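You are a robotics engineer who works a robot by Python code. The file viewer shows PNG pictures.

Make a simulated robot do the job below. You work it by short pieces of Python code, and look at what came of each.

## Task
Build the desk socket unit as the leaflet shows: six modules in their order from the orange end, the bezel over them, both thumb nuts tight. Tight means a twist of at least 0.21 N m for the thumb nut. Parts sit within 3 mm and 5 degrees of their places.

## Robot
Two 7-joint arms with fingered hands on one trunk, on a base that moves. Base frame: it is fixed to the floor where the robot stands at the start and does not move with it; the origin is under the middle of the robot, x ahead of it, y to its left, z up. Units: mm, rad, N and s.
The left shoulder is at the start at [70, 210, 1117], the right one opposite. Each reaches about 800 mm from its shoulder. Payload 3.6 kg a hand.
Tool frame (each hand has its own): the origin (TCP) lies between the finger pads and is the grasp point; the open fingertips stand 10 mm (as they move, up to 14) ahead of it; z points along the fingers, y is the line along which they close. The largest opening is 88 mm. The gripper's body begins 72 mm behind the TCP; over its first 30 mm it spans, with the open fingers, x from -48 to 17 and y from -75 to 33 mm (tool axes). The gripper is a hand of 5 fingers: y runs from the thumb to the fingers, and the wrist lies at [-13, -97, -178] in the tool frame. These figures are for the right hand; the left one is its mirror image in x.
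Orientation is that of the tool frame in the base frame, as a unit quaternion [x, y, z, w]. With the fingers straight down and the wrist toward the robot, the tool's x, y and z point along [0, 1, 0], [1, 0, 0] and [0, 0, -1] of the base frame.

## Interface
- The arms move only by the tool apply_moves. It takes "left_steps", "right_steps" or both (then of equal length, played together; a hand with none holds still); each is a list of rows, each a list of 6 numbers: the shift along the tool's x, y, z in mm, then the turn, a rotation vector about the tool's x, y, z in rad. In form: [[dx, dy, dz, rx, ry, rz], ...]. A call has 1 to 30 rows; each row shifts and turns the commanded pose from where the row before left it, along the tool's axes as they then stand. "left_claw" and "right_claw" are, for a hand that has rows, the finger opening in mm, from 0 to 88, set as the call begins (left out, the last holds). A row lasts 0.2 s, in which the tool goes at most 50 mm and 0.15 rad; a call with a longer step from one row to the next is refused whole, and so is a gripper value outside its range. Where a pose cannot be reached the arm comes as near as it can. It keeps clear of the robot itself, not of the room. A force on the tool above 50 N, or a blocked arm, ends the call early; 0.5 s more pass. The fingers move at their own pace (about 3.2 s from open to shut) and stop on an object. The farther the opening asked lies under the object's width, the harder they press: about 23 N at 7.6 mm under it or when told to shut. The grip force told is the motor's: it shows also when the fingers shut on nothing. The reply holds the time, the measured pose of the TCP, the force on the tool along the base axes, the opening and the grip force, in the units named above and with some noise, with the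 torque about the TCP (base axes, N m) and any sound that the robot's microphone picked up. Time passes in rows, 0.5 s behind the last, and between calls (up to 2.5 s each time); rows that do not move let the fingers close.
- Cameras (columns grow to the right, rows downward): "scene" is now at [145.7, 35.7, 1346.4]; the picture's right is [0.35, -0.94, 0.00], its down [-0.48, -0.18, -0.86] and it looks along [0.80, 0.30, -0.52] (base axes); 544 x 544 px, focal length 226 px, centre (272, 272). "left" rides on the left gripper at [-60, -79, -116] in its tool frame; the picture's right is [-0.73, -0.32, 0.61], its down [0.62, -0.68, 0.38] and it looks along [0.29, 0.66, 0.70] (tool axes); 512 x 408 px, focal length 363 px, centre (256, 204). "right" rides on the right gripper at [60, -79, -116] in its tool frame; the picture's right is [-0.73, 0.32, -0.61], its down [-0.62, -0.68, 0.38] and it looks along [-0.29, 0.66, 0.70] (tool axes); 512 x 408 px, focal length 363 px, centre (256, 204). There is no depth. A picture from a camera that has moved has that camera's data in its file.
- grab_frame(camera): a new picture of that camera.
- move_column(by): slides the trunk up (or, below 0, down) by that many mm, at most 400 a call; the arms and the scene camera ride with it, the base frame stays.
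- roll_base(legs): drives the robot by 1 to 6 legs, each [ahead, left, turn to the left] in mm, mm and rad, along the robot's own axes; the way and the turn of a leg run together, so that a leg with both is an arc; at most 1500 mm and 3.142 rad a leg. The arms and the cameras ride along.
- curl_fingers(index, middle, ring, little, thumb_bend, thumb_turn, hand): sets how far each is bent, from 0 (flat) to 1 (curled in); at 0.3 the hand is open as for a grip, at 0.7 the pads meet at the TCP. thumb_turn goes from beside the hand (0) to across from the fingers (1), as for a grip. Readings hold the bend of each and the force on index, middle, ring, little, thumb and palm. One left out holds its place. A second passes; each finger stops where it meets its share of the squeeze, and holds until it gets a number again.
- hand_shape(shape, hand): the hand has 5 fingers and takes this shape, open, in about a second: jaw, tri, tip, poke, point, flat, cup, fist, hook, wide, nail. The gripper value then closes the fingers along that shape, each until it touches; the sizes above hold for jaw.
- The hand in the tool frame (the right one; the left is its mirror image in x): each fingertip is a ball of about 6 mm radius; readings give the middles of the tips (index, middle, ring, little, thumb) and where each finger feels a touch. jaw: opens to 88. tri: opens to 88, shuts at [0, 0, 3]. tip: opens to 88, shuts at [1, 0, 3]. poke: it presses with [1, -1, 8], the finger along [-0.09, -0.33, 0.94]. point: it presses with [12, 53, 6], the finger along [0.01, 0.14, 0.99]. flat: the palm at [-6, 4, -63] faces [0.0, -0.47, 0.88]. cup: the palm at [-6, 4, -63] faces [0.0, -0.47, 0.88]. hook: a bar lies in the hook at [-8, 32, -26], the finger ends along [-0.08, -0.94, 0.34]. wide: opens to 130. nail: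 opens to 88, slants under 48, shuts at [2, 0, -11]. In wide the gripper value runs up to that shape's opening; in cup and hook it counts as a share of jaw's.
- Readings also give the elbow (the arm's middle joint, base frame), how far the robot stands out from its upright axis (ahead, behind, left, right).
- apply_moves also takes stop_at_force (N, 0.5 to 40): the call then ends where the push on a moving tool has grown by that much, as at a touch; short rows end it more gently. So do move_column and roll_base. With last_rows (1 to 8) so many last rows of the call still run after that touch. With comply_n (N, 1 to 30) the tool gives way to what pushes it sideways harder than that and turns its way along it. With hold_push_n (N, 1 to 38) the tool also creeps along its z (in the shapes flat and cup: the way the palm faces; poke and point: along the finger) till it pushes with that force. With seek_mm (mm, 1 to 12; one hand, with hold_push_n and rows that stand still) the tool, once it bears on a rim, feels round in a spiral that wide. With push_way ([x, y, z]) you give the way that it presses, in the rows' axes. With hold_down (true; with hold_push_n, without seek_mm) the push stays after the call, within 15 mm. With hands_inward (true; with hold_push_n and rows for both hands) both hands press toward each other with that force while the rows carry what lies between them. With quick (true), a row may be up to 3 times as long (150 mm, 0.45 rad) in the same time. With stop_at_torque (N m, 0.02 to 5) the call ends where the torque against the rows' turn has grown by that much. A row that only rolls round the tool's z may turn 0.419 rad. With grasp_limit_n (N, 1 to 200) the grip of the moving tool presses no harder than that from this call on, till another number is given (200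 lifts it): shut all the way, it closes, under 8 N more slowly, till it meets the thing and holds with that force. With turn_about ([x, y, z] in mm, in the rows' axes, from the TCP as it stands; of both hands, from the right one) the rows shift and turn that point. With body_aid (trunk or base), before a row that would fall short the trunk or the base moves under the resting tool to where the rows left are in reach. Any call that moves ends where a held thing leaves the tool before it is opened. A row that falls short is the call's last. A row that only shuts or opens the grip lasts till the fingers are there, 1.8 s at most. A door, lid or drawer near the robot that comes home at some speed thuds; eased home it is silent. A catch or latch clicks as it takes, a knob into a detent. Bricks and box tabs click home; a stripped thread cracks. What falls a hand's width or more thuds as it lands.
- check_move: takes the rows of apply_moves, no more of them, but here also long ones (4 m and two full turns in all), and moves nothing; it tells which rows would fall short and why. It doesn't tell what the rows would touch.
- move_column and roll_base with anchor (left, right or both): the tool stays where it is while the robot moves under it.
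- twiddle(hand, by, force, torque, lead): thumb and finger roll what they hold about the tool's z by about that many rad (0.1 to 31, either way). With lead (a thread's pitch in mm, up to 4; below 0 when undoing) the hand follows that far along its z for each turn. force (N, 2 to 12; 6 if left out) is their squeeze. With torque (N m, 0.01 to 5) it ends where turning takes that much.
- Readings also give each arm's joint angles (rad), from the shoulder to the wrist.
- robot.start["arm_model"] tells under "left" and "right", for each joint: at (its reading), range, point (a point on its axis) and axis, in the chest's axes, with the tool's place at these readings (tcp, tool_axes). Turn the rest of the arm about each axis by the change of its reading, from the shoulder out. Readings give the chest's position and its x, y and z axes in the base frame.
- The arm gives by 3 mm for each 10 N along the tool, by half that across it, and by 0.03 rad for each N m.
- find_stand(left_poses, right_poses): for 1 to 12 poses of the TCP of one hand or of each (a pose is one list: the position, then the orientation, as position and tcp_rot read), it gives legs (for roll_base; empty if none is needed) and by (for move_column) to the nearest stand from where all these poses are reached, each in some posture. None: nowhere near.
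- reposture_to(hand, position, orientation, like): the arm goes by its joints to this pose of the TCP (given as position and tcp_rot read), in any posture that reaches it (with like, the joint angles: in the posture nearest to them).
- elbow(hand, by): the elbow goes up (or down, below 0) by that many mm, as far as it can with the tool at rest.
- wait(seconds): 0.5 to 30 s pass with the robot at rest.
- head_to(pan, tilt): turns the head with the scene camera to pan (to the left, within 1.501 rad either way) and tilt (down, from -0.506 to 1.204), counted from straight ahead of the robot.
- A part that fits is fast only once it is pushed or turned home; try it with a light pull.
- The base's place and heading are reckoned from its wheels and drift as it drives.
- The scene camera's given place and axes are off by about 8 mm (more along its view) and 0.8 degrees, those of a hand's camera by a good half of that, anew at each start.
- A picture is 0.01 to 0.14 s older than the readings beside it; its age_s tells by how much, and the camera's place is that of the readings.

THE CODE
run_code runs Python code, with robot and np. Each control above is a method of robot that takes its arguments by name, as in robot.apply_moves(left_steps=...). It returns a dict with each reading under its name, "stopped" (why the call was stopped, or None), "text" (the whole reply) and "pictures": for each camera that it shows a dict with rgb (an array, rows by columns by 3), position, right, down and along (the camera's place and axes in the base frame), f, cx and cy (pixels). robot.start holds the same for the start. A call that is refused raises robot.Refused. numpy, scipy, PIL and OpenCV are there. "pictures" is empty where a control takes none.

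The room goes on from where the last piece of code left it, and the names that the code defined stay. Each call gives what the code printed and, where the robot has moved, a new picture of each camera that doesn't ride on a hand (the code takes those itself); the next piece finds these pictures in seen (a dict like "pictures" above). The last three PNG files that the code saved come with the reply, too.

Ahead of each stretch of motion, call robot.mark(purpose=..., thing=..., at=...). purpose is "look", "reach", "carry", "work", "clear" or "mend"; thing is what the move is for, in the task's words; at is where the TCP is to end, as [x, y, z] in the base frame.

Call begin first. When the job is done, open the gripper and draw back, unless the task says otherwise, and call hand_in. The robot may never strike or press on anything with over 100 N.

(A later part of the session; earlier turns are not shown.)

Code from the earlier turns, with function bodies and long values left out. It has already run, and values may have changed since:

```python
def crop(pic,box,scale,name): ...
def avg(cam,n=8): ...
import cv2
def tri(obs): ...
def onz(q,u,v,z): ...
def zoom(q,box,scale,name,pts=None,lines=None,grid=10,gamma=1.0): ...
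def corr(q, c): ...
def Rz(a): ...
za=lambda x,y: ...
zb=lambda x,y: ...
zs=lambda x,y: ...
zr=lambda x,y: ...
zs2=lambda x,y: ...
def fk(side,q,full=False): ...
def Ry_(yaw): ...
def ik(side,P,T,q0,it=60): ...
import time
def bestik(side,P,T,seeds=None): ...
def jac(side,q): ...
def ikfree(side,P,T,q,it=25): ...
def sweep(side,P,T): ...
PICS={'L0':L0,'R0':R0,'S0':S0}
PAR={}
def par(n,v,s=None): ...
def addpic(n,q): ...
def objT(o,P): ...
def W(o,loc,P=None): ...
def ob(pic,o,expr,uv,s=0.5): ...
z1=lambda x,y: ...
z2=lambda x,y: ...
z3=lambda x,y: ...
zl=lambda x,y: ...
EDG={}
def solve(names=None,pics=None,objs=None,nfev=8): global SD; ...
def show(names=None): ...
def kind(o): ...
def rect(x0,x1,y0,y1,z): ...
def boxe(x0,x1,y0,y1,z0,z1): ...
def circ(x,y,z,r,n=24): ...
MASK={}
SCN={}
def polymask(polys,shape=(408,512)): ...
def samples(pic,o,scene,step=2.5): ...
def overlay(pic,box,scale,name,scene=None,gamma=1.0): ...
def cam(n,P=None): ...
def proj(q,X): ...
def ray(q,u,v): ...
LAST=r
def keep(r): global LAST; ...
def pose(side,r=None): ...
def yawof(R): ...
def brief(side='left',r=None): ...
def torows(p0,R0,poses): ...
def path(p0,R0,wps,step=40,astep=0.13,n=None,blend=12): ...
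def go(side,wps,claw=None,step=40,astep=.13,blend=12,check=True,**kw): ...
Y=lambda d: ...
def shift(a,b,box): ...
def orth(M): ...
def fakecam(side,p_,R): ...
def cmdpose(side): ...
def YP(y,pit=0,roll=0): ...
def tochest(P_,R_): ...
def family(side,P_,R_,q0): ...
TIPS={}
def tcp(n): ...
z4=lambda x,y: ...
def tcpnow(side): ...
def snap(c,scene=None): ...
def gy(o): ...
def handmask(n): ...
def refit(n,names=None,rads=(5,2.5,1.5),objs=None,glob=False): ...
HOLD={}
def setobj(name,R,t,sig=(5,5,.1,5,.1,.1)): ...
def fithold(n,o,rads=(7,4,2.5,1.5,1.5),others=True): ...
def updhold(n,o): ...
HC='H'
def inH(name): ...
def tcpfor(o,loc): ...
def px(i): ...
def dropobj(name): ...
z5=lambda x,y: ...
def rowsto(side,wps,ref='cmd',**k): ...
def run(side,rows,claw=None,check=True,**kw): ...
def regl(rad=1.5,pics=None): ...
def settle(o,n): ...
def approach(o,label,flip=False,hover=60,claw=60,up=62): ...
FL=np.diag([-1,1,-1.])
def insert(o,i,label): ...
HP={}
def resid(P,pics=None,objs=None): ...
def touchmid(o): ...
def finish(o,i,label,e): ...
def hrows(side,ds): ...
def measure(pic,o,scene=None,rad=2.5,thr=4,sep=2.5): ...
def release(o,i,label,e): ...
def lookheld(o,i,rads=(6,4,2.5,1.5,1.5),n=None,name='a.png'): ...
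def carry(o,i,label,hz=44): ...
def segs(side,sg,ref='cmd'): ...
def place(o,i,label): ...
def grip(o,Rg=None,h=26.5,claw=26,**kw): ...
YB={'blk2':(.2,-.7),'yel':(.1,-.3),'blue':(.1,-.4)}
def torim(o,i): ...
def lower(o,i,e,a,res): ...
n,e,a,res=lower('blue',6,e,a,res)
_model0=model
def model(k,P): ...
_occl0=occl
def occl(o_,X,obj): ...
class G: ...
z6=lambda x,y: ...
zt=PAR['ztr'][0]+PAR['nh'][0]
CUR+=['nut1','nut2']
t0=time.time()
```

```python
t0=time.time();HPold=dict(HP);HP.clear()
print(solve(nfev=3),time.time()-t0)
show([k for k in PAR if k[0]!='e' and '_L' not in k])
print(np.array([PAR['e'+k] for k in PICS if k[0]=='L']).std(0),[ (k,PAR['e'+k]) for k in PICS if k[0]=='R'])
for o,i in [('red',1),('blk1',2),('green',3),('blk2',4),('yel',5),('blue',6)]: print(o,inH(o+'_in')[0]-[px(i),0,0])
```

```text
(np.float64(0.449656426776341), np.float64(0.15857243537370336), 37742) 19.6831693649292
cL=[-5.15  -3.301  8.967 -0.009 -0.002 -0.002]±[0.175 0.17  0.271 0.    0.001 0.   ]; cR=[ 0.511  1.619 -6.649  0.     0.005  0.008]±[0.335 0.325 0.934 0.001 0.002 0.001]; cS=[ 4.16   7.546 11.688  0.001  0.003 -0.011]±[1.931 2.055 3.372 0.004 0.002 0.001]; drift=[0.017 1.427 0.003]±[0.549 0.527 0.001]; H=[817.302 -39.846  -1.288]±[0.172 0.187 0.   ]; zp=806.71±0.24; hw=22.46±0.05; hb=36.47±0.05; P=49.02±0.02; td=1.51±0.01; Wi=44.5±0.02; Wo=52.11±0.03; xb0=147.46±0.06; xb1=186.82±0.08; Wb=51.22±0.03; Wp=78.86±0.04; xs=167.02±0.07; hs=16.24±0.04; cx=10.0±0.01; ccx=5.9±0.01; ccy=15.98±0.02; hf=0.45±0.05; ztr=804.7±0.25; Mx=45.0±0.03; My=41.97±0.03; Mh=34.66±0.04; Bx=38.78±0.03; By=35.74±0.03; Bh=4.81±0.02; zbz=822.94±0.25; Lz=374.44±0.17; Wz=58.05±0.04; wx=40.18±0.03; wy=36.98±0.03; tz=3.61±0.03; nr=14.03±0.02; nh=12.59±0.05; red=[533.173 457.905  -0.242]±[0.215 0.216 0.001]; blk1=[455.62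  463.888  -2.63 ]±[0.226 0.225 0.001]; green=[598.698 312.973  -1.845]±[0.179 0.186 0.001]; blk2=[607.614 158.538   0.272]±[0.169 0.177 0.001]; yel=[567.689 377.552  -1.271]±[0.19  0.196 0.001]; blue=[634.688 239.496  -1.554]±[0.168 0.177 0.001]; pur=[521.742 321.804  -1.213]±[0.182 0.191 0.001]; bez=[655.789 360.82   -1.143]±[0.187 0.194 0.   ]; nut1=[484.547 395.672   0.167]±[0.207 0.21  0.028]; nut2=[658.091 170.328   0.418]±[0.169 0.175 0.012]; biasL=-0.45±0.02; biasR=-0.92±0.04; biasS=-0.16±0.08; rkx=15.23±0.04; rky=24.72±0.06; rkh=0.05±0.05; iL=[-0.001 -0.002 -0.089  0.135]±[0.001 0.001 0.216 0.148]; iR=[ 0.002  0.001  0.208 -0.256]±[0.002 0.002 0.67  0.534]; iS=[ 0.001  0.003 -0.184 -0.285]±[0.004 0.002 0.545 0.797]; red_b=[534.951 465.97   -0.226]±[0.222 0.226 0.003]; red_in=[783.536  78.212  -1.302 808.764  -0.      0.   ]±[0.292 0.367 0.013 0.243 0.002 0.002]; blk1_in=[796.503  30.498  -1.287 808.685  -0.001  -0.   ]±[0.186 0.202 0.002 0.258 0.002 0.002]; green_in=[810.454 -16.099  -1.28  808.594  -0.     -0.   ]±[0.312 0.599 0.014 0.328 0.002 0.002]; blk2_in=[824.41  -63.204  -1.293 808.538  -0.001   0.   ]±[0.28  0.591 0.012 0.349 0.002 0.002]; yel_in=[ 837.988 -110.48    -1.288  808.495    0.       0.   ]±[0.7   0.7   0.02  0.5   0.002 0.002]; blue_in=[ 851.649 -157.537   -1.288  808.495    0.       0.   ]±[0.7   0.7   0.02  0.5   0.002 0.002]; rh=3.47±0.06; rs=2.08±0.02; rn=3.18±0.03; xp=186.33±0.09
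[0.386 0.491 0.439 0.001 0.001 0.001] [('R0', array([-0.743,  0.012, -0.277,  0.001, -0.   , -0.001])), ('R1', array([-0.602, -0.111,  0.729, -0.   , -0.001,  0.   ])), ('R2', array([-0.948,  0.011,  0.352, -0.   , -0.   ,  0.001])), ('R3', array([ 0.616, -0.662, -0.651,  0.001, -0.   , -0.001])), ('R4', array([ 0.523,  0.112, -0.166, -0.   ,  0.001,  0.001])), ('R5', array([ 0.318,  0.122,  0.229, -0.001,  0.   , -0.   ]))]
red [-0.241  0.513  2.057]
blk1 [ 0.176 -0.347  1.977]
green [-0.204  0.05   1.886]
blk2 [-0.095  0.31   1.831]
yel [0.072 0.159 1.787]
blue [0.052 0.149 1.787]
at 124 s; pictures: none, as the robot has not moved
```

```python
Rb,tb=objT('bez',PAR);Rh,th=objT('H',PAR)
for nm,obs in [('tray front-left',[(cam('L13'),*z6(930,885)),(cam('L0'),*zl(480,1350))]),('tray far-left',[(cam('L4'),*z4(770,294)),(cam('L0'),*zl(41,972)),(cam('L3'),*z4(777,415))]),('tray far-right',[(cam('L37'),*z6(458,45)),(cam('L0'),*zb(258,210))]),
   ('leaf BL',[(cam('L37'),*z6(312,215)),(cam('L0'),*zb(90,392)),(cam('S2'),*z3(661,374))]),('leaf TL',[(cam('L2'),347.5,74),(cam('S2'),*z3(681,32)),(cam('L1'),292.5,33)])]:
    X,rr=tri(obs);print(nm,X,rr,'bez',Rb.T@(X-tb),'H',Rh.T@(X-th))
p0,R0_=tcpnow('left');Rg=Y(gy('bez'));h=W('bez',(0,0,22))
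robot.mark(purpose='reach',thing='bezel',at=W('bez',(0,0,0)).round(0).tolist())
run('left',segs('left',[([(p0+[-3,3,62],R0_),(h+[-8,-3,55],Rg),(h,Rg)],dict(step=42,astep=.135,blend=10))]),claw=71)
n=snap('L');print(refit(n,rads=(6,4,2.5,1.5)));print(n,Rb.T@(tcp(n)[0]-tb),Rb.T@(cmdpose('left')-tb));overlay(n,(150,0,512,408),3,'a.png',gamma=.9)
m=snap('R');print(refit(m,rads=(2.5,1.5)));zoom(PICS[m],(90,15,190,250),5,'b.png',grid=0,gamma=.7);RREF=m
```

```text
tray front-left [404.824 484.653 805.601] [0.0, 0.0] bez [-216.713 -177.07   -17.342] H [-618.751 -249.768   -1.107]
tray far-left [609.057 576.321 810.121] [0.6, 0.9, 0.3] bez [-215.489   46.789  -12.822] H [-649.799  -28.069    3.413]
tray far-right [789.352 181.02  808.914] [0.2, 0.2] bez [218.986  47.03  -14.03 ] H [-219.894   34.78     2.206]
leaf BL [787.786 235.877 801.096] [0.3, 0.5, 0.7] bez [168.414  68.341 -21.847] H [-273.009   48.581   -5.612]
leaf TL [ 914.417  307.734 1065.794] [0.7, 0.4, 0.3] bez [155.504 213.366 242.851] H [-306.684  190.232  259.086]
t=128.4 left p=[657.3 358.  847. ] yaw=24.3 z=[ 0.001  0.002 -1.   ] F=[0.1, -0.3, -0.2] T=[0.0, -0.03, 0.01] gap=72.2 grip=0.1 ff=[0.1, 0.0, 0.0, 0.0, 0.1, 0.0] stop=None
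   tips [[-7.7, 41.8, 3.5], [8.2, 41.8, 3.2], [21.2, -5.5, -46.8], [30.7, -7.0, -52.2], [-0.5, -41.9, 2.7]] q [0.962, 1.147, -1.679, 1.497, 0.492, -0.489, 1.279]
   extra {"left joints allow a turn about the tool's z of": [0.349, -2.269]}
(np.float64(0.8097501590462541), np.float64(0.3348247200658801), 509)
L42 [ 2.987 -0.287 23.274] [ 0.49  -0.018 23.516]
(np.float64(0.8027517233979444), np.float64(0.2917752759553446), 987)
at 128 s; pictures: scene, a.png, b.png
```

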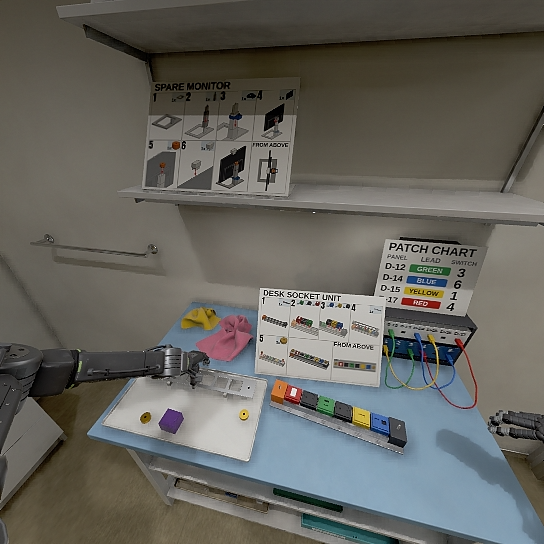

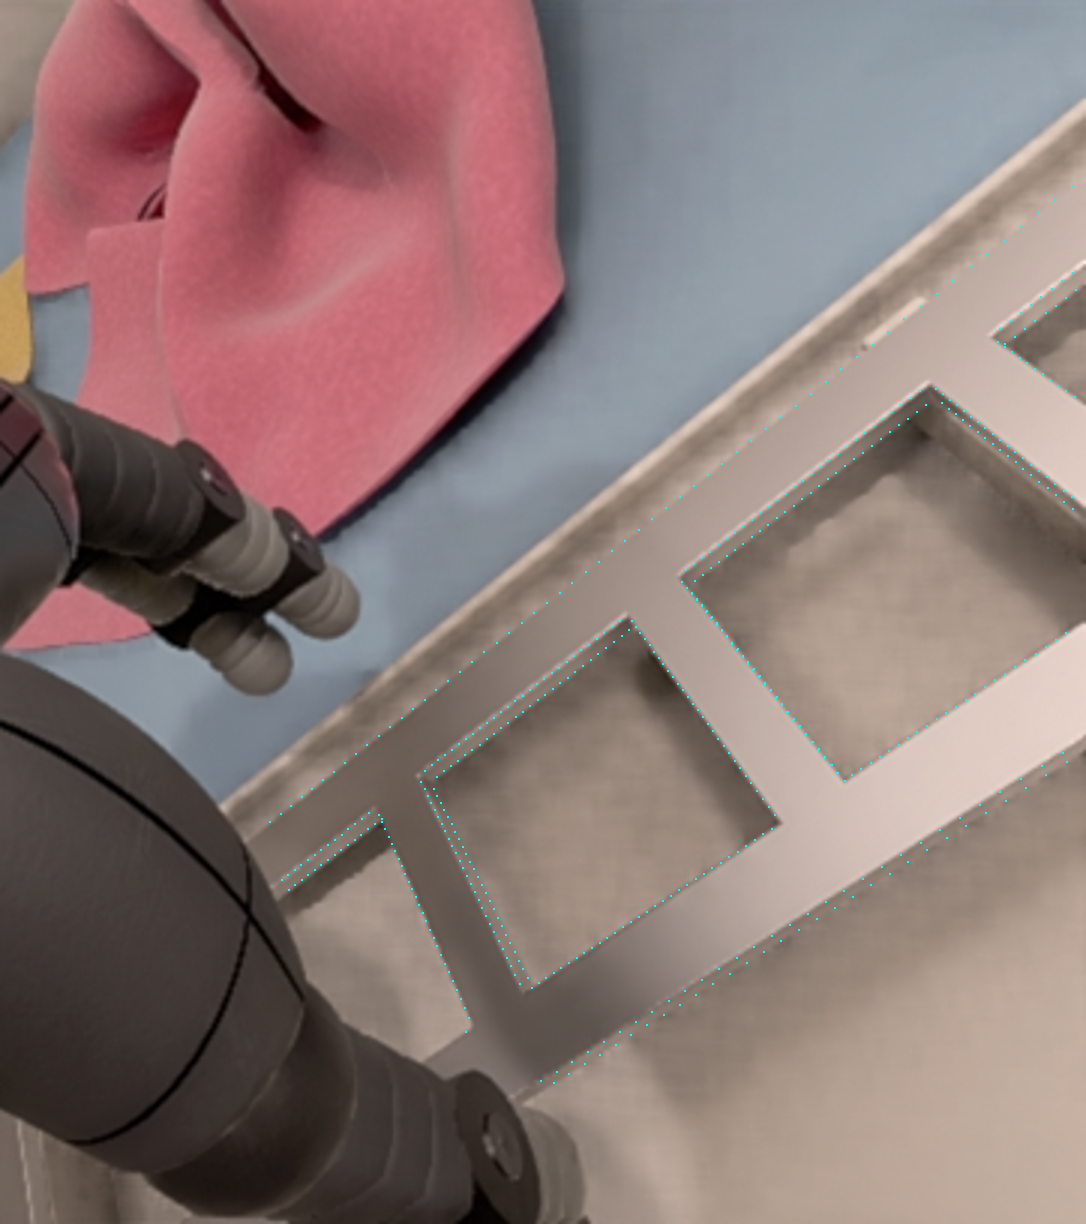

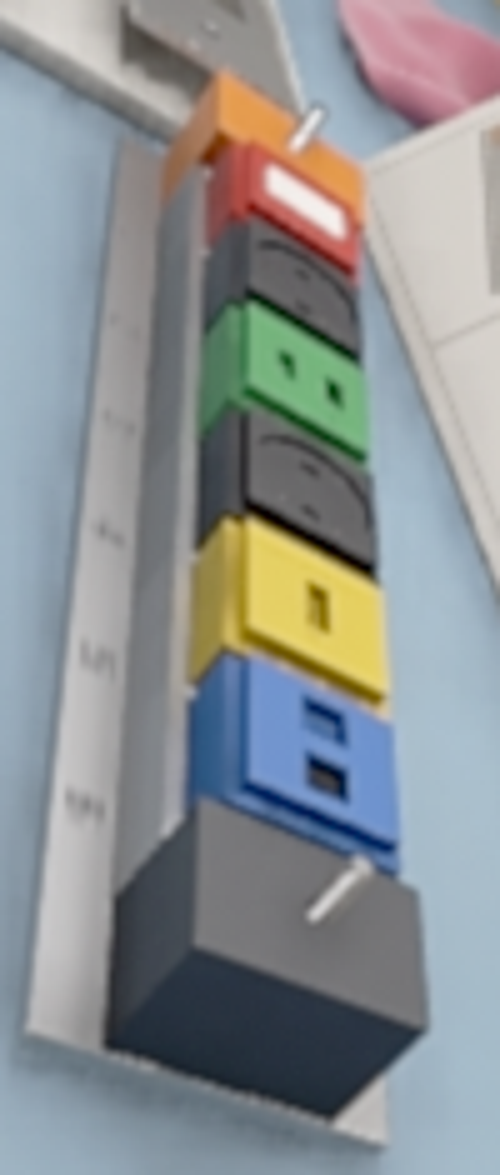

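```python
run('left',segs('left',[([(W('bez',(0,0,0.7)),Rg)],dict(n=3))],ref=.5))
n=snap('L');print(refit(n,rads=(6,4,2.5,1.5)));print(n,Rb.T@(tcp(n)[0]-tb),Rb.T@(pose('left')[0]-tb),Rb.T@(cmdpose('left')-tb));overlay(n,(150,60,512,408),3.5,'a.png',gamma=.9)
zoom(PICS[n],(250,180,420,350),7,'b.png',grid=0)
```

```text
t=129.5 left p=[654.8 362.6 824.8] yaw=24.3 z=[ 0.001  0.002 -1.   ] F=[0.1, 0.2, 0.8] T=[0.02, 0.03, -0.02] gap=72.2 grip=0.1 ff=[0.1, 0.1, 0.1, 0.0, 0.1, 0.0] stop=None
   tips [[-7.7, 41.8, 3.5], [8.2, 41.8, 3.2], [21.2, -5.5, -46.8], [30.7, -7.0, -52.2], [-0.5, -41.9, 2.7]] q [0.909, 1.101, -1.663, 1.414, 0.452, -0.442, 1.309]
   extra {"left joints allow a turn about the tool's z of": [0.524, -2.094]}
(np.float64(0.836499467394634), np.float64(0.4238100041940439), 559)
L43 [-0.584  0.377  0.873] [-2.03  -0.162  1.857] [-1.215  0.099  0.516]
at 129 s; pictures: scene, a.png, b.png
```

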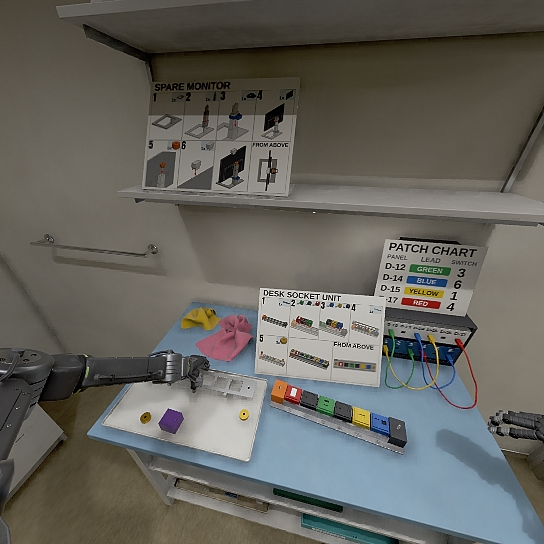

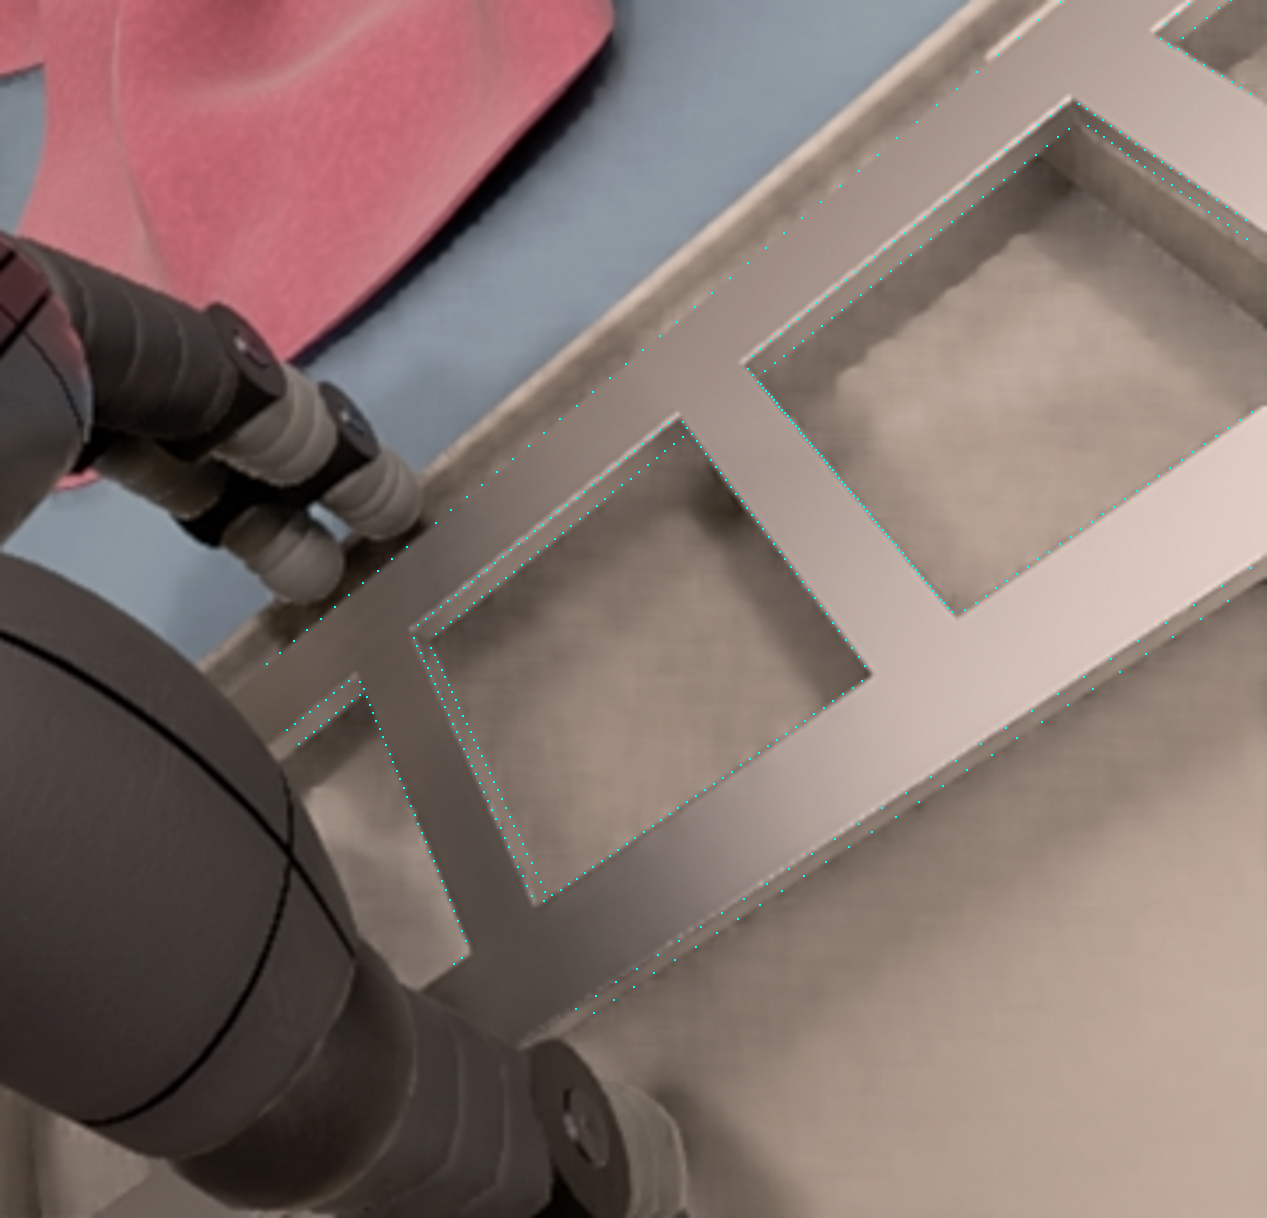

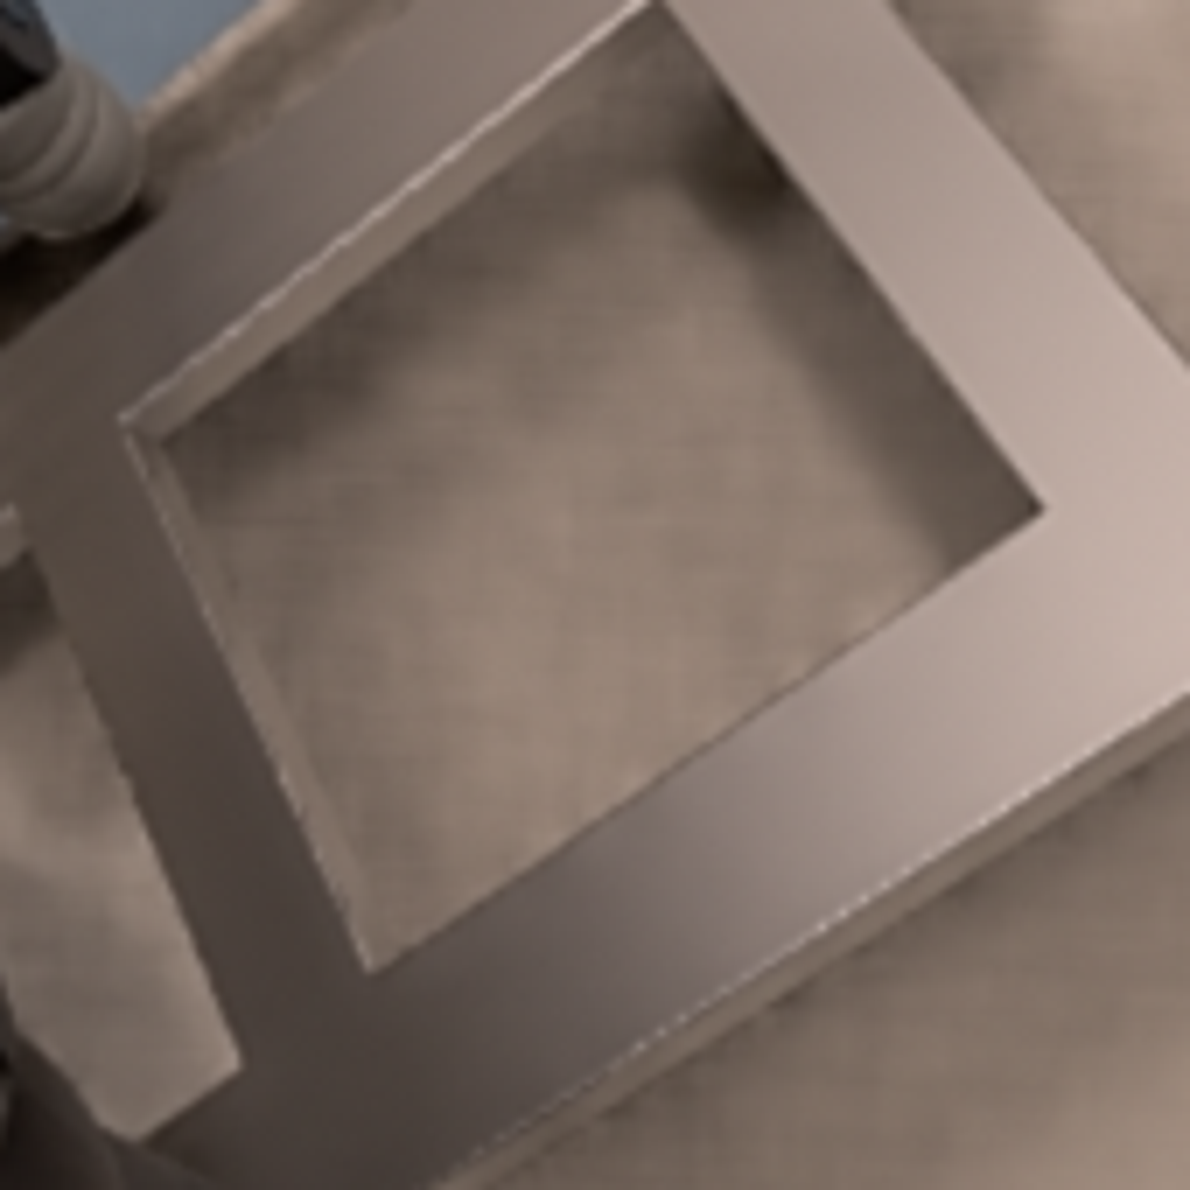

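```python
run('left',[[0,0,.6,0,0,0],[0]*6,[0]*6,[0]*6,[0]*6],claw=42,check=False,grasp_limit_n=13)
CUR.remove('bez');HOLD['bez']=(FL,np.array([-.6,-1,1.4]))
n=snap('L');print(fithold(n,'bez',rads=(5,3,2,1.5)));overlay(n,(150,60,512,408),3,'a.png',gamma=.9)
assert LAST['left_finger forces'][4]>6 and -1.5<HOLD['bez'][1][2]<3.2
robot.mark(purpose='carry',thing='bezel onto the studs, over the modules',at=W('H',(0,0,41)).round(0).tolist())
run('left',[[0,0,-d,0,0,0] for d in (2,4,6,6)])
n=snap('L');print(fithold(n,'bez',rads=(7,4,3,2,1.5)));overlay(n,(150,60,512,408),3,'b.png',gamma=.9)
```

```text
t=131.4 left p=[656.1 362.8 823.3] yaw=24.7 z=[-0.002  0.001 -1.   ] F=[-0.1, -0.3, -0.7] T=[0.02, 0.04, -0.01] gap=52.5 grip=12.8 ff=[5.3, 6.1, 0.1, 0.0, 11.5, 0.0] stop=None
   tips [[-7.8, 32.8, 2.4], [6.7, 32.6, 3.4], [20.8, -6.4, -52.7], [31.5, -6.3, -57.9], [-0.6, -32.5, 2.8]] q [0.908, 1.098, -1.662, 1.41, 0.454, -0.447, 1.312]
   extra {'left_mean force': [0.15, 0.08, -0.03], 'left_touch': [[-7.2, 28.5, 3.1], [7.7, 28.8, 2.9], None, None, [-0.1, -29.3, 2.8]], 'right_mean force': [-0.01, 0.06, -0.01], "left joints allow a turn about the tool's z of": [0.524, -2.094]}
hold bez [-0.62  0.46  0.13] rot deg [0.44 0.05 0.38] sd [0.613 0.609 0.001 0.606 0.002 0.002]
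(np.float64(0.9269979763151955), np.float64(0.3655370626722571), 553)
t=132.6 left p=[656.  363.2 842.1] yaw=24.7 z=[-0.002  0.001 -1.   ] F=[0.2, 0.3, -1.6] T=[-0.03, 0.0, 0.01] gap=52.5 grip=12.6 ff=[5.4, 6.1, 0.1, 0.0, 11.4, 0.1] stop=None
   tips [[-7.8, 32.8, 2.4], [6.7, 32.6, 3.4], [20.8, -3.5, -55.5], [30.9, -4.2, -58.9], [-1.3, -32.7, 3.0]] q [0.974, 1.134, -1.709, 1.473, 0.483, -0.475, 1.306]
   extra {'left_touch': [[-7.5, 28.8, 2.9], [6.9, 29.7, 2.7], None, None, [-1.3, -28.8, 2.6]], "left joints allow a turn about the tool's z of": [0.349, -2.269]}
hold bez [-1.05  0.42  0.17] rot deg [ 0.4  -0.43 -0.46] sd [0.613 0.609 0.001 0.606 0.002 0.002]
(np.float64(0.9257604887287961), np.float64(0.46237476857687354), 563)
at 133 s; pictures: scene, a.png, b.png
```

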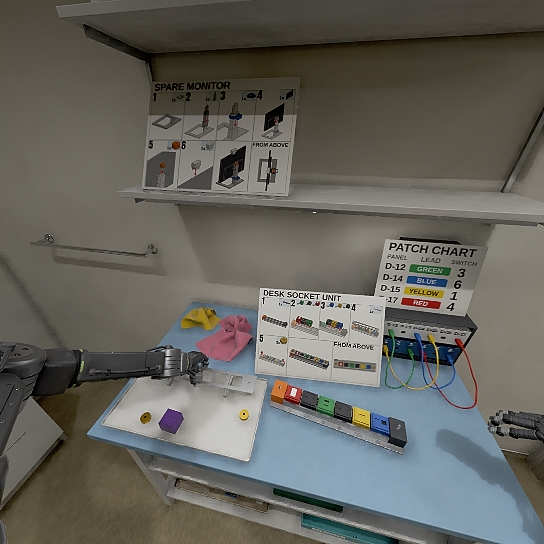

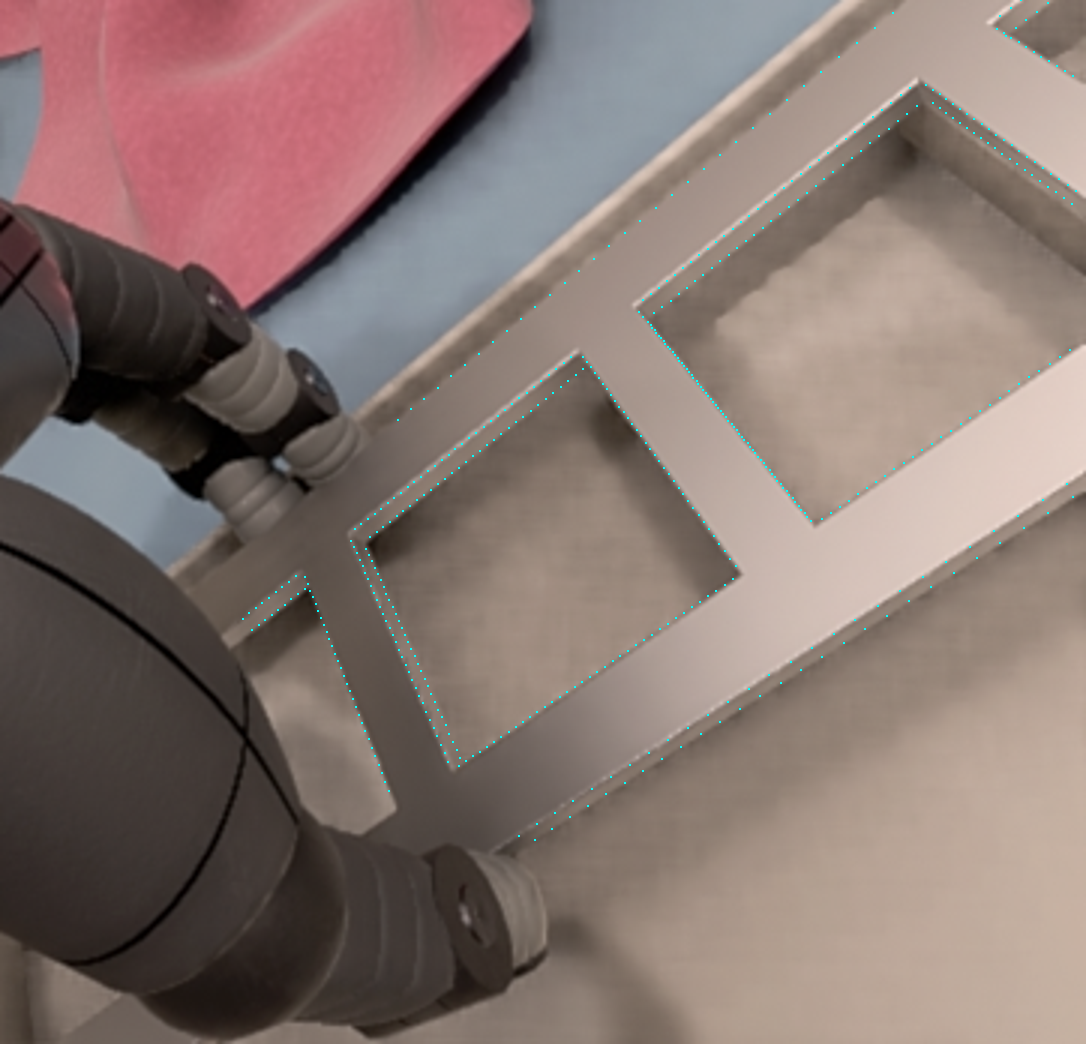

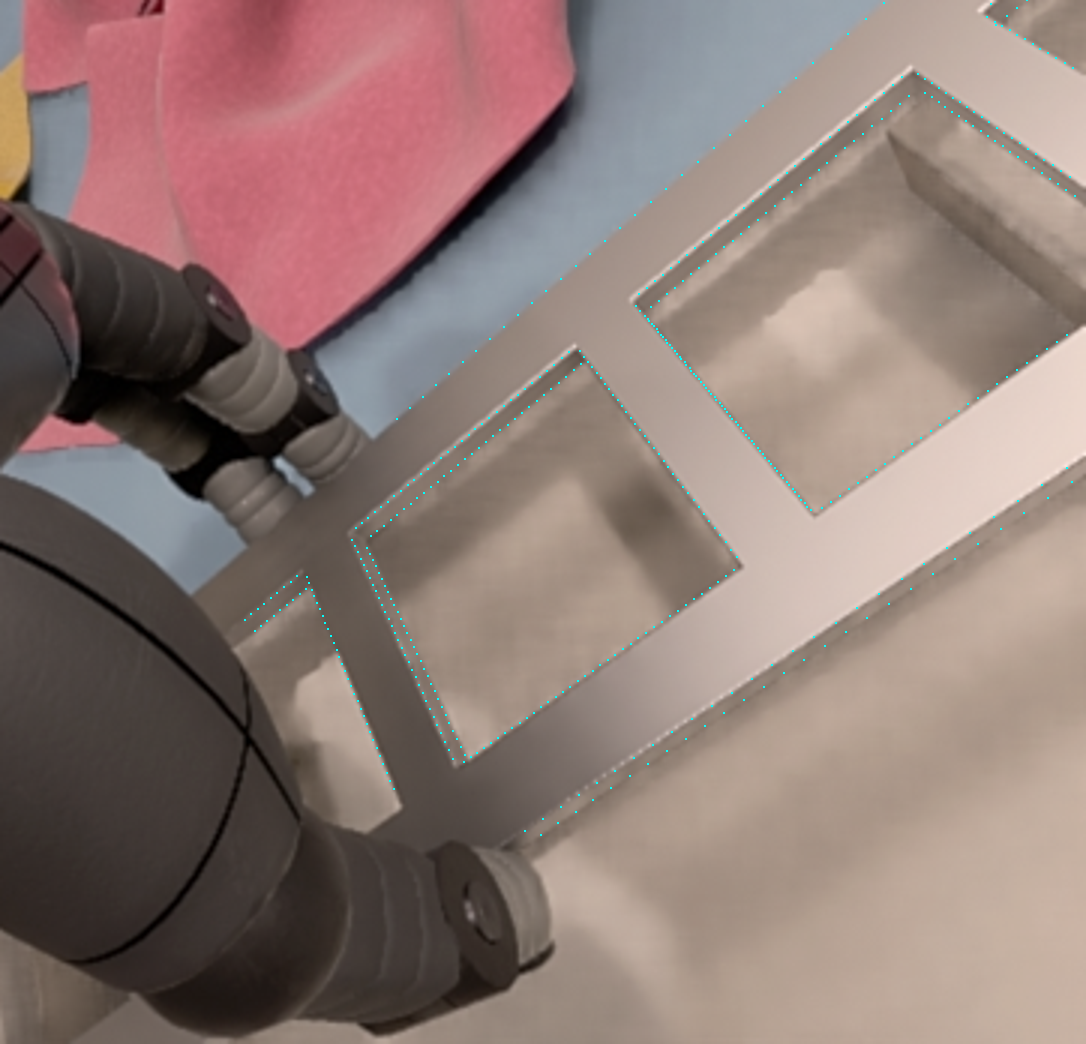

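```python
def smooth(p0,R0,wps,n,blend=12):
    ps=[(p0,R0)]+path(p0,R0,wps,n=300,blend=blend);t=np.arange(1,n+1)/n;u=(1-np.cos(np.pi*t))/2
    return [ps[int(round(x*300))] for x in u]
T1=tcpfor('bez',(0,0,69.5));p0=cmdpose('left');R0_=pose('left')[1]
ps=smooth(p0,R0_,[(np.r_[p0[:2],897],R0_),(np.r_[T1[0][:2],897],T1[1]),T1],28,blend=8)
r=run('left',torows(p0,R0_,ps));assert not r['stopped']
def holes(name):
    Rh,th=objT(HC,PAR);xs=PAR['xs'][0];X=(W(name,[(-xs,0,-3.7),(xs,0,-3.7)])-th)@Rh
    return X-np.array([(-xs,0,PAR['hb'][0]),(xs,0,PAR['hb'][0])])
n=snap('L');print(fithold(n,'bez',rads=(5,3,2,1.5)));print(inH('bez_'+n),holes('bez_'+n));overlay(n,(150,60,512,408),3,'b.png',gamma=.8)
m=snap('R',SCN[n]);PICS[m].update({k:PICS[RREF][k] for k in('position','right','down','along')});PAR['e'+m]=PAR['e'+RREF].copy()
print(shift(PICS[RREF]['rgb'],PICS[m]['rgb'],(85,205,150,245)))
overlay(m,(90,0,230,250),5,'a.png',gamma=.8);zoom(PICS[m],(90,0,230,250),5,'c.png',grid=0)
```

```text
t=138.9 left p=[816.7 -40.3 873.9] yaw=15.9 z=[ 0.003  0.01  -1.   ] F=[-0.2, -0.6, -2.5] T=[0.01, -0.04, -0.02] gap=52.1 grip=13.2 ff=[6.2, 6.0, 0.0, 0.0, 12.0, 0.0] stop=None
   tips [[-8.0, 33.1, 3.8], [8.2, 33.0, 3.2], [21.2, -2.5, -55.2], [30.9, -4.2, -58.9], [-1.3, -33.1, 2.1]] q [1.063, 0.199, -1.665, 1.323, 0.431, -1.136, 1.48]
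   extra {'left_touch': [[-8.1, 29.0, 4.8], [8.2, 28.9, 3.5], None, None, [-0.5, -28.8, 2.1]], "left joints allow a turn about the tool's z of": [0.873, -1.047]}
hold bez [-0.84  0.91  0.81] rot deg [ 0.32 -0.84 -0.27] sd [0.063 0.059 0.001 0.113 0.001 0.001]
(np.float64(0.8519641011625848), np.float64(0.31153174119231825), 1047)
(array([ 1.482,  0.548, 67.915]), array([-0.07 , -0.438, -0.074])) [[ 1.516  0.758 26.466]
 [ 1.506  0.328 29.022]]
[-1.211 -1.956]
at 139 s; pictures: scene, b.png, a.png, c.png
```

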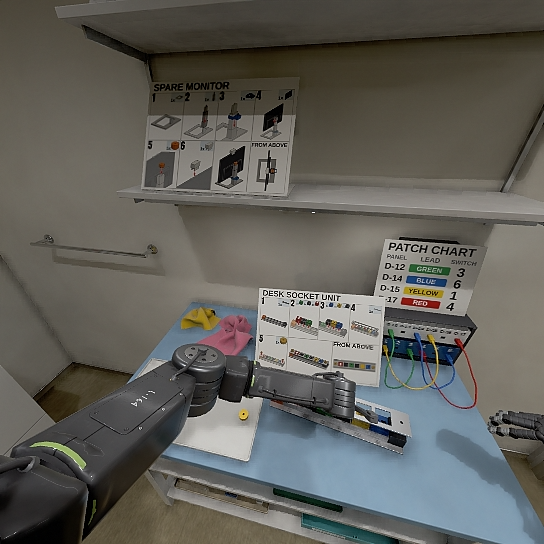

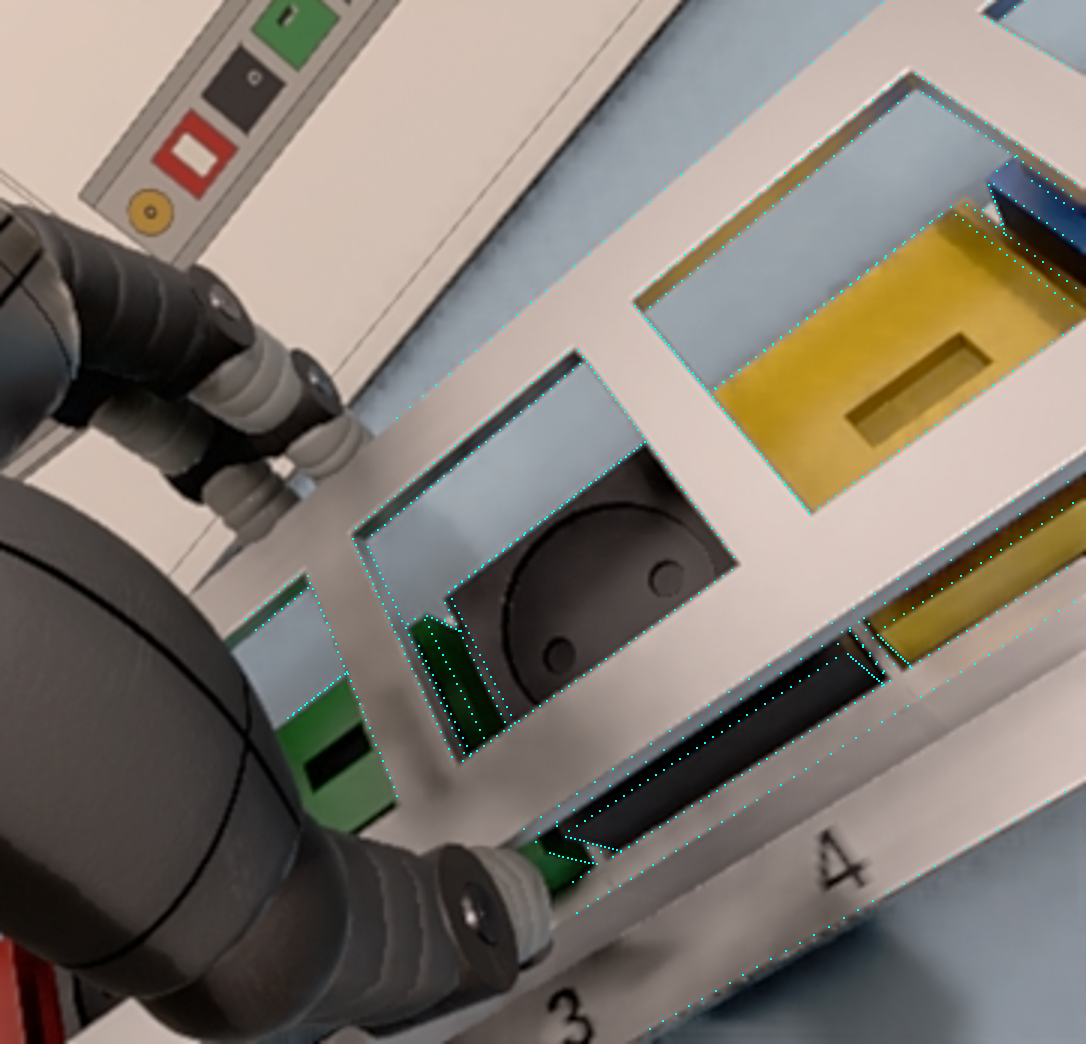

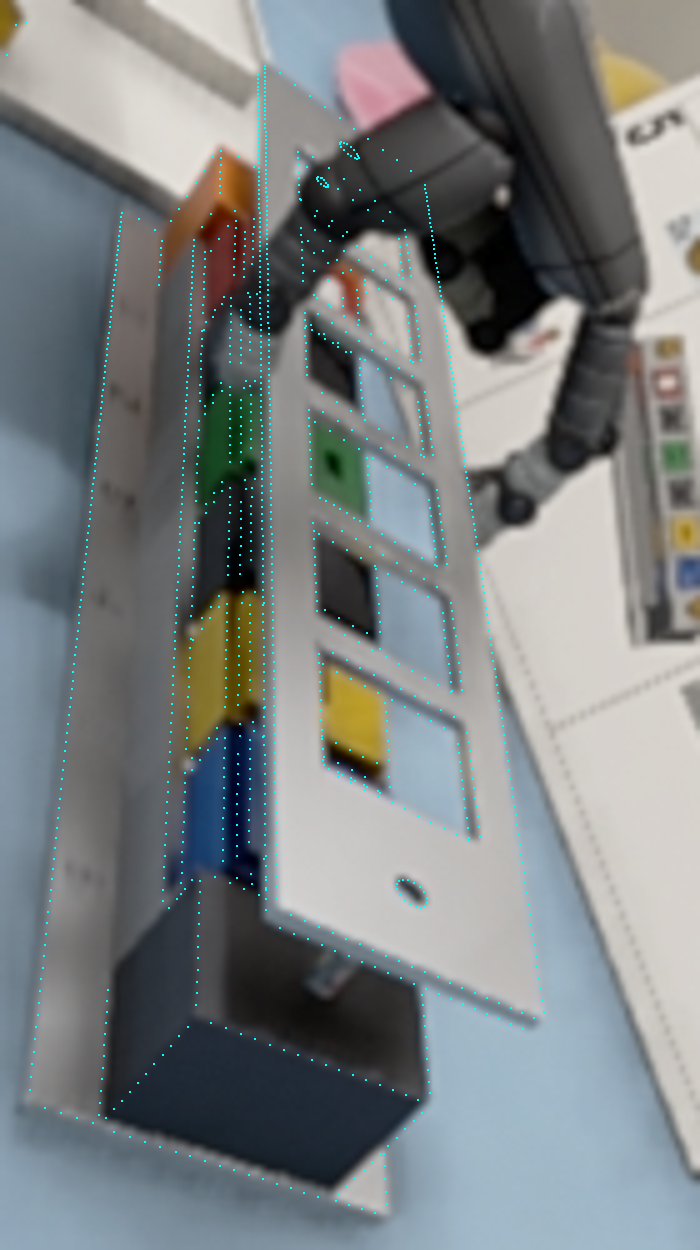

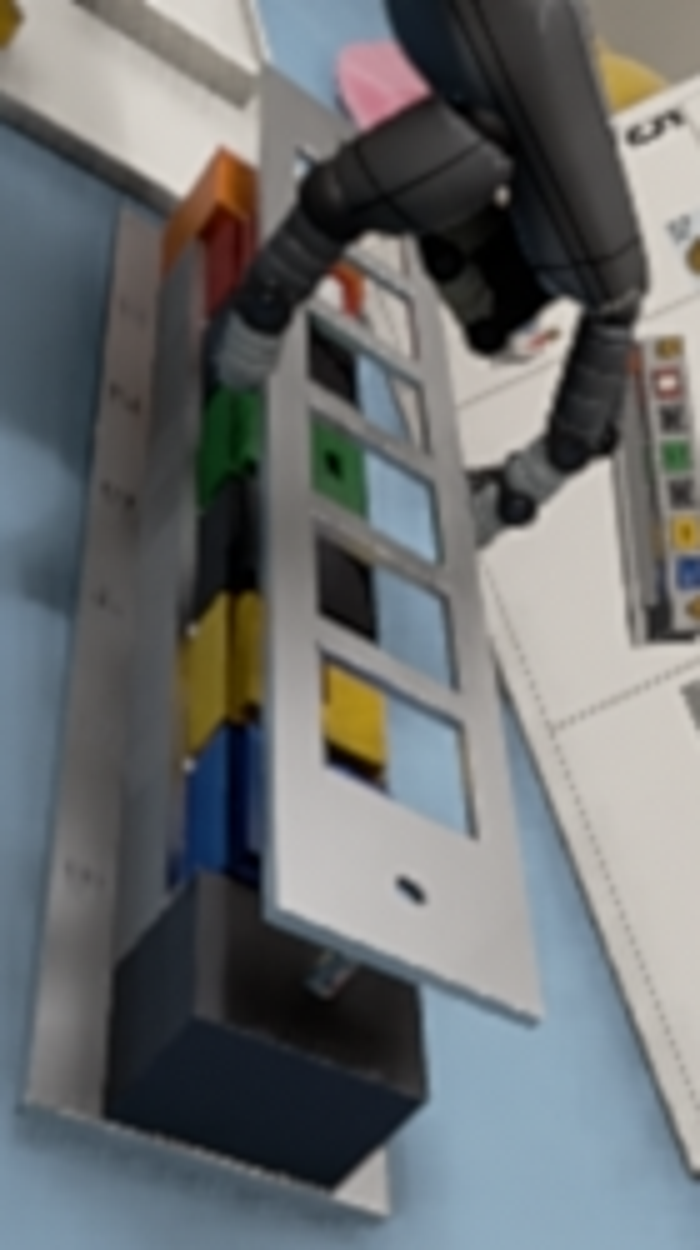

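```python
for o,pic in [('red','L12'),('blk1','L18'),('green','L25'),('blk2','L30'),('yel','L36'),('blue','L41')]:
    if o+'_'+pic in PAR:
        ed=EDG[(pic,o+'_'+pic)];dropobj(o+'_'+pic);EDG[(pic,o+'_in')]=ed;SCN[pic].append(o+'_in')
INS=[o+'_in' for o in('red','blk1','green','blk2','yel','blue')]
solve(INS,pics=['L12','L18','L19','L25','L30','L36','L41',RREF],nfev=6)
for i,o in enumerate(INS): print(o,inH(o)[0]-[px(i+1),0,0],inH(o)[1][2].round(2))
def lefthandmask(m,n):
    p_,R=tcp(n);q=cam(m);mk=MASK[m].copy();T=TIPS[n]
    for a_,b_,r_ in [(T[4],(0,-32,-50),12),((0,-32,-50),(5,-20,-90),20),(T[0],(-5,48,-25),10),(T[1],(10,48,-25),10),((0,48,-25),(0,35,-65),14),((10,35,-65),(10,-60,-150),25),((25,10,-35),(25,10,-70),24),((-60,-79,-116),(-60,-90,-140),28)]:
        for t in np.linspace(0,1,12):
            X=p_+R@(np.array(a_)*(1-t)+np.array(b_)*t);uv=proj(q,X);cv2.circle(mk,(int(uv[0]),int(uv[1])),int(r_*q['f']/((X-q['position'])@q['along'])+2),1,-1)
    MASK[m]=mk
def lookbez(n=None,m=None,rads=(5,3,2,1.5)):
    n=n or snap('L')
    if 'bez_'+n not in PAR: fithold(n,'bez',rads=rads)
    b='bez_'+n;print(refit(n,[b],rads=(2,1.5)),'left only',holes(b).round(2).tolist())
    m=m or snap('R',SCN[n]);lefthandmask(m,n)
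    refit(m,objs=['H']+INS,rads=(2.5,1.5))
    for it in range(2):
        for o in ['H',b]+INS: measure(m,o,rad=2-it*.5);measure(n,o,rad=1.5)
        res=solve(['e'+n,'e'+m,b],pics=[n,m],nfev=6)
    updhold(n,'bez');print(n,m,res,'both',holes(b).round(2).tolist(),inH(b),'true-cmd',objT(HC,PAR)[0].T@(tcp(n)[0]-cmdpose('left')))
    overlay(n,(150,60,512,408),3,'b.png',gamma=.8);overlay(m,(90,0,230,250),5,'a.png',gamma=.8);zoom(PICS[m],(125,150,205,230),10,'c.png',grid=0)
    return n,m
n,m=lookbez('L46',m)
run('left',segs('left',[([tcpfor('bez',(0,0,59.5))],dict(n=3))],ref=.75))
n,m=lookbez()
```

```text
red_in [-0.193  0.293  1.659] 0.01
blk1_in [ 0.102 -0.427  2.066] 0.01
green_in [ 0.372 -0.432  1.971] -0.02
blk2_in [ 0.007 -0.117  2.106] 0.0
yel_in [ 0.354 -0.346  1.856] -0.01
blue_in [-0.32   0.168  1.927] 0.01
(np.float64(0.5139081061744148), np.float64(0.21188861950299398), 1088) left only [[1.47, 0.73, 26.24], [1.47, 0.45, 28.33]]
hold bez [-0.84  0.91  0.84] rot deg [ 0.34 -0.88 -0.26] sd [0.052 0.037 0.001 0.08  0.001 0.001]
L46 R7 (np.float64(0.5961343735875568), np.float64(0.22951934920287254), 2126) both [[1.44, 0.74, 25.99], [1.43, 0.41, 28.52]] (array([ 1.406,  0.581, 67.428]), array([-0.042, -0.433, -0.056])) true-cmd [ 1.492  1.374 -0.7  ]
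t=139.9 left p=[817.4 -39.  867.7] yaw=15.9 z=[ 0.004  0.025 -1.   ] F=[0.2, -0.3, -1.4] T=[0.0, 0.03, 0.02] gap=52.1 grip=13.0 ff=[6.1, 5.9, 0.1, 0.0, 12.1, 0.1] stop=None
   tips [[-8.0, 33.1, 3.8], [8.2, 33.0, 3.2], [21.2, -2.5, -55.2], [30.9, -4.2, -58.9], [-1.3, -33.1, 2.1]] q [1.051, 0.188, -1.672, 1.299, 0.417, -1.129, 1.48]
   extra {'left_touch': [[-8.5, 28.9, 4.6], [8.1, 29.4, 4.1], None, None, [-1.2, -29.0, 2.3]], "left joints allow a turn about the tool's z of": [0.873, -1.047]}
hold bez [-0.87  0.89  0.8 ] rot deg [ 0.27 -1.09 -0.31] sd [0.057 0.048 0.001 0.104 0.001 0.001]
(np.float64(0.5375638619132888), np.float64(0.19945226343473804), 1054) left only [[-0.05, 0.7, 19.68], [-0.05, 0.73, 19.33]]
hold bez [-0.86  0.88  0.8 ] rot deg [ 0.31 -1.12 -0.31] sd [0.05  0.035 0.001 0.081 0.001 0.001]
L47 R8 (np.float64(0.6189412023278709), np.float64(0.24142391627227716), 2118) both [[-0.08, 0.64, 19.45], [-0.08, 0.73, 19.58]] (array([-0.086,  0.675, 59.686]), array([ 0.181, -0.023,  0.015])) true-cmd [ 0.967  1.611 -0.318]
at 140 s; pictures: scene, b.png, a.png, c.png
```

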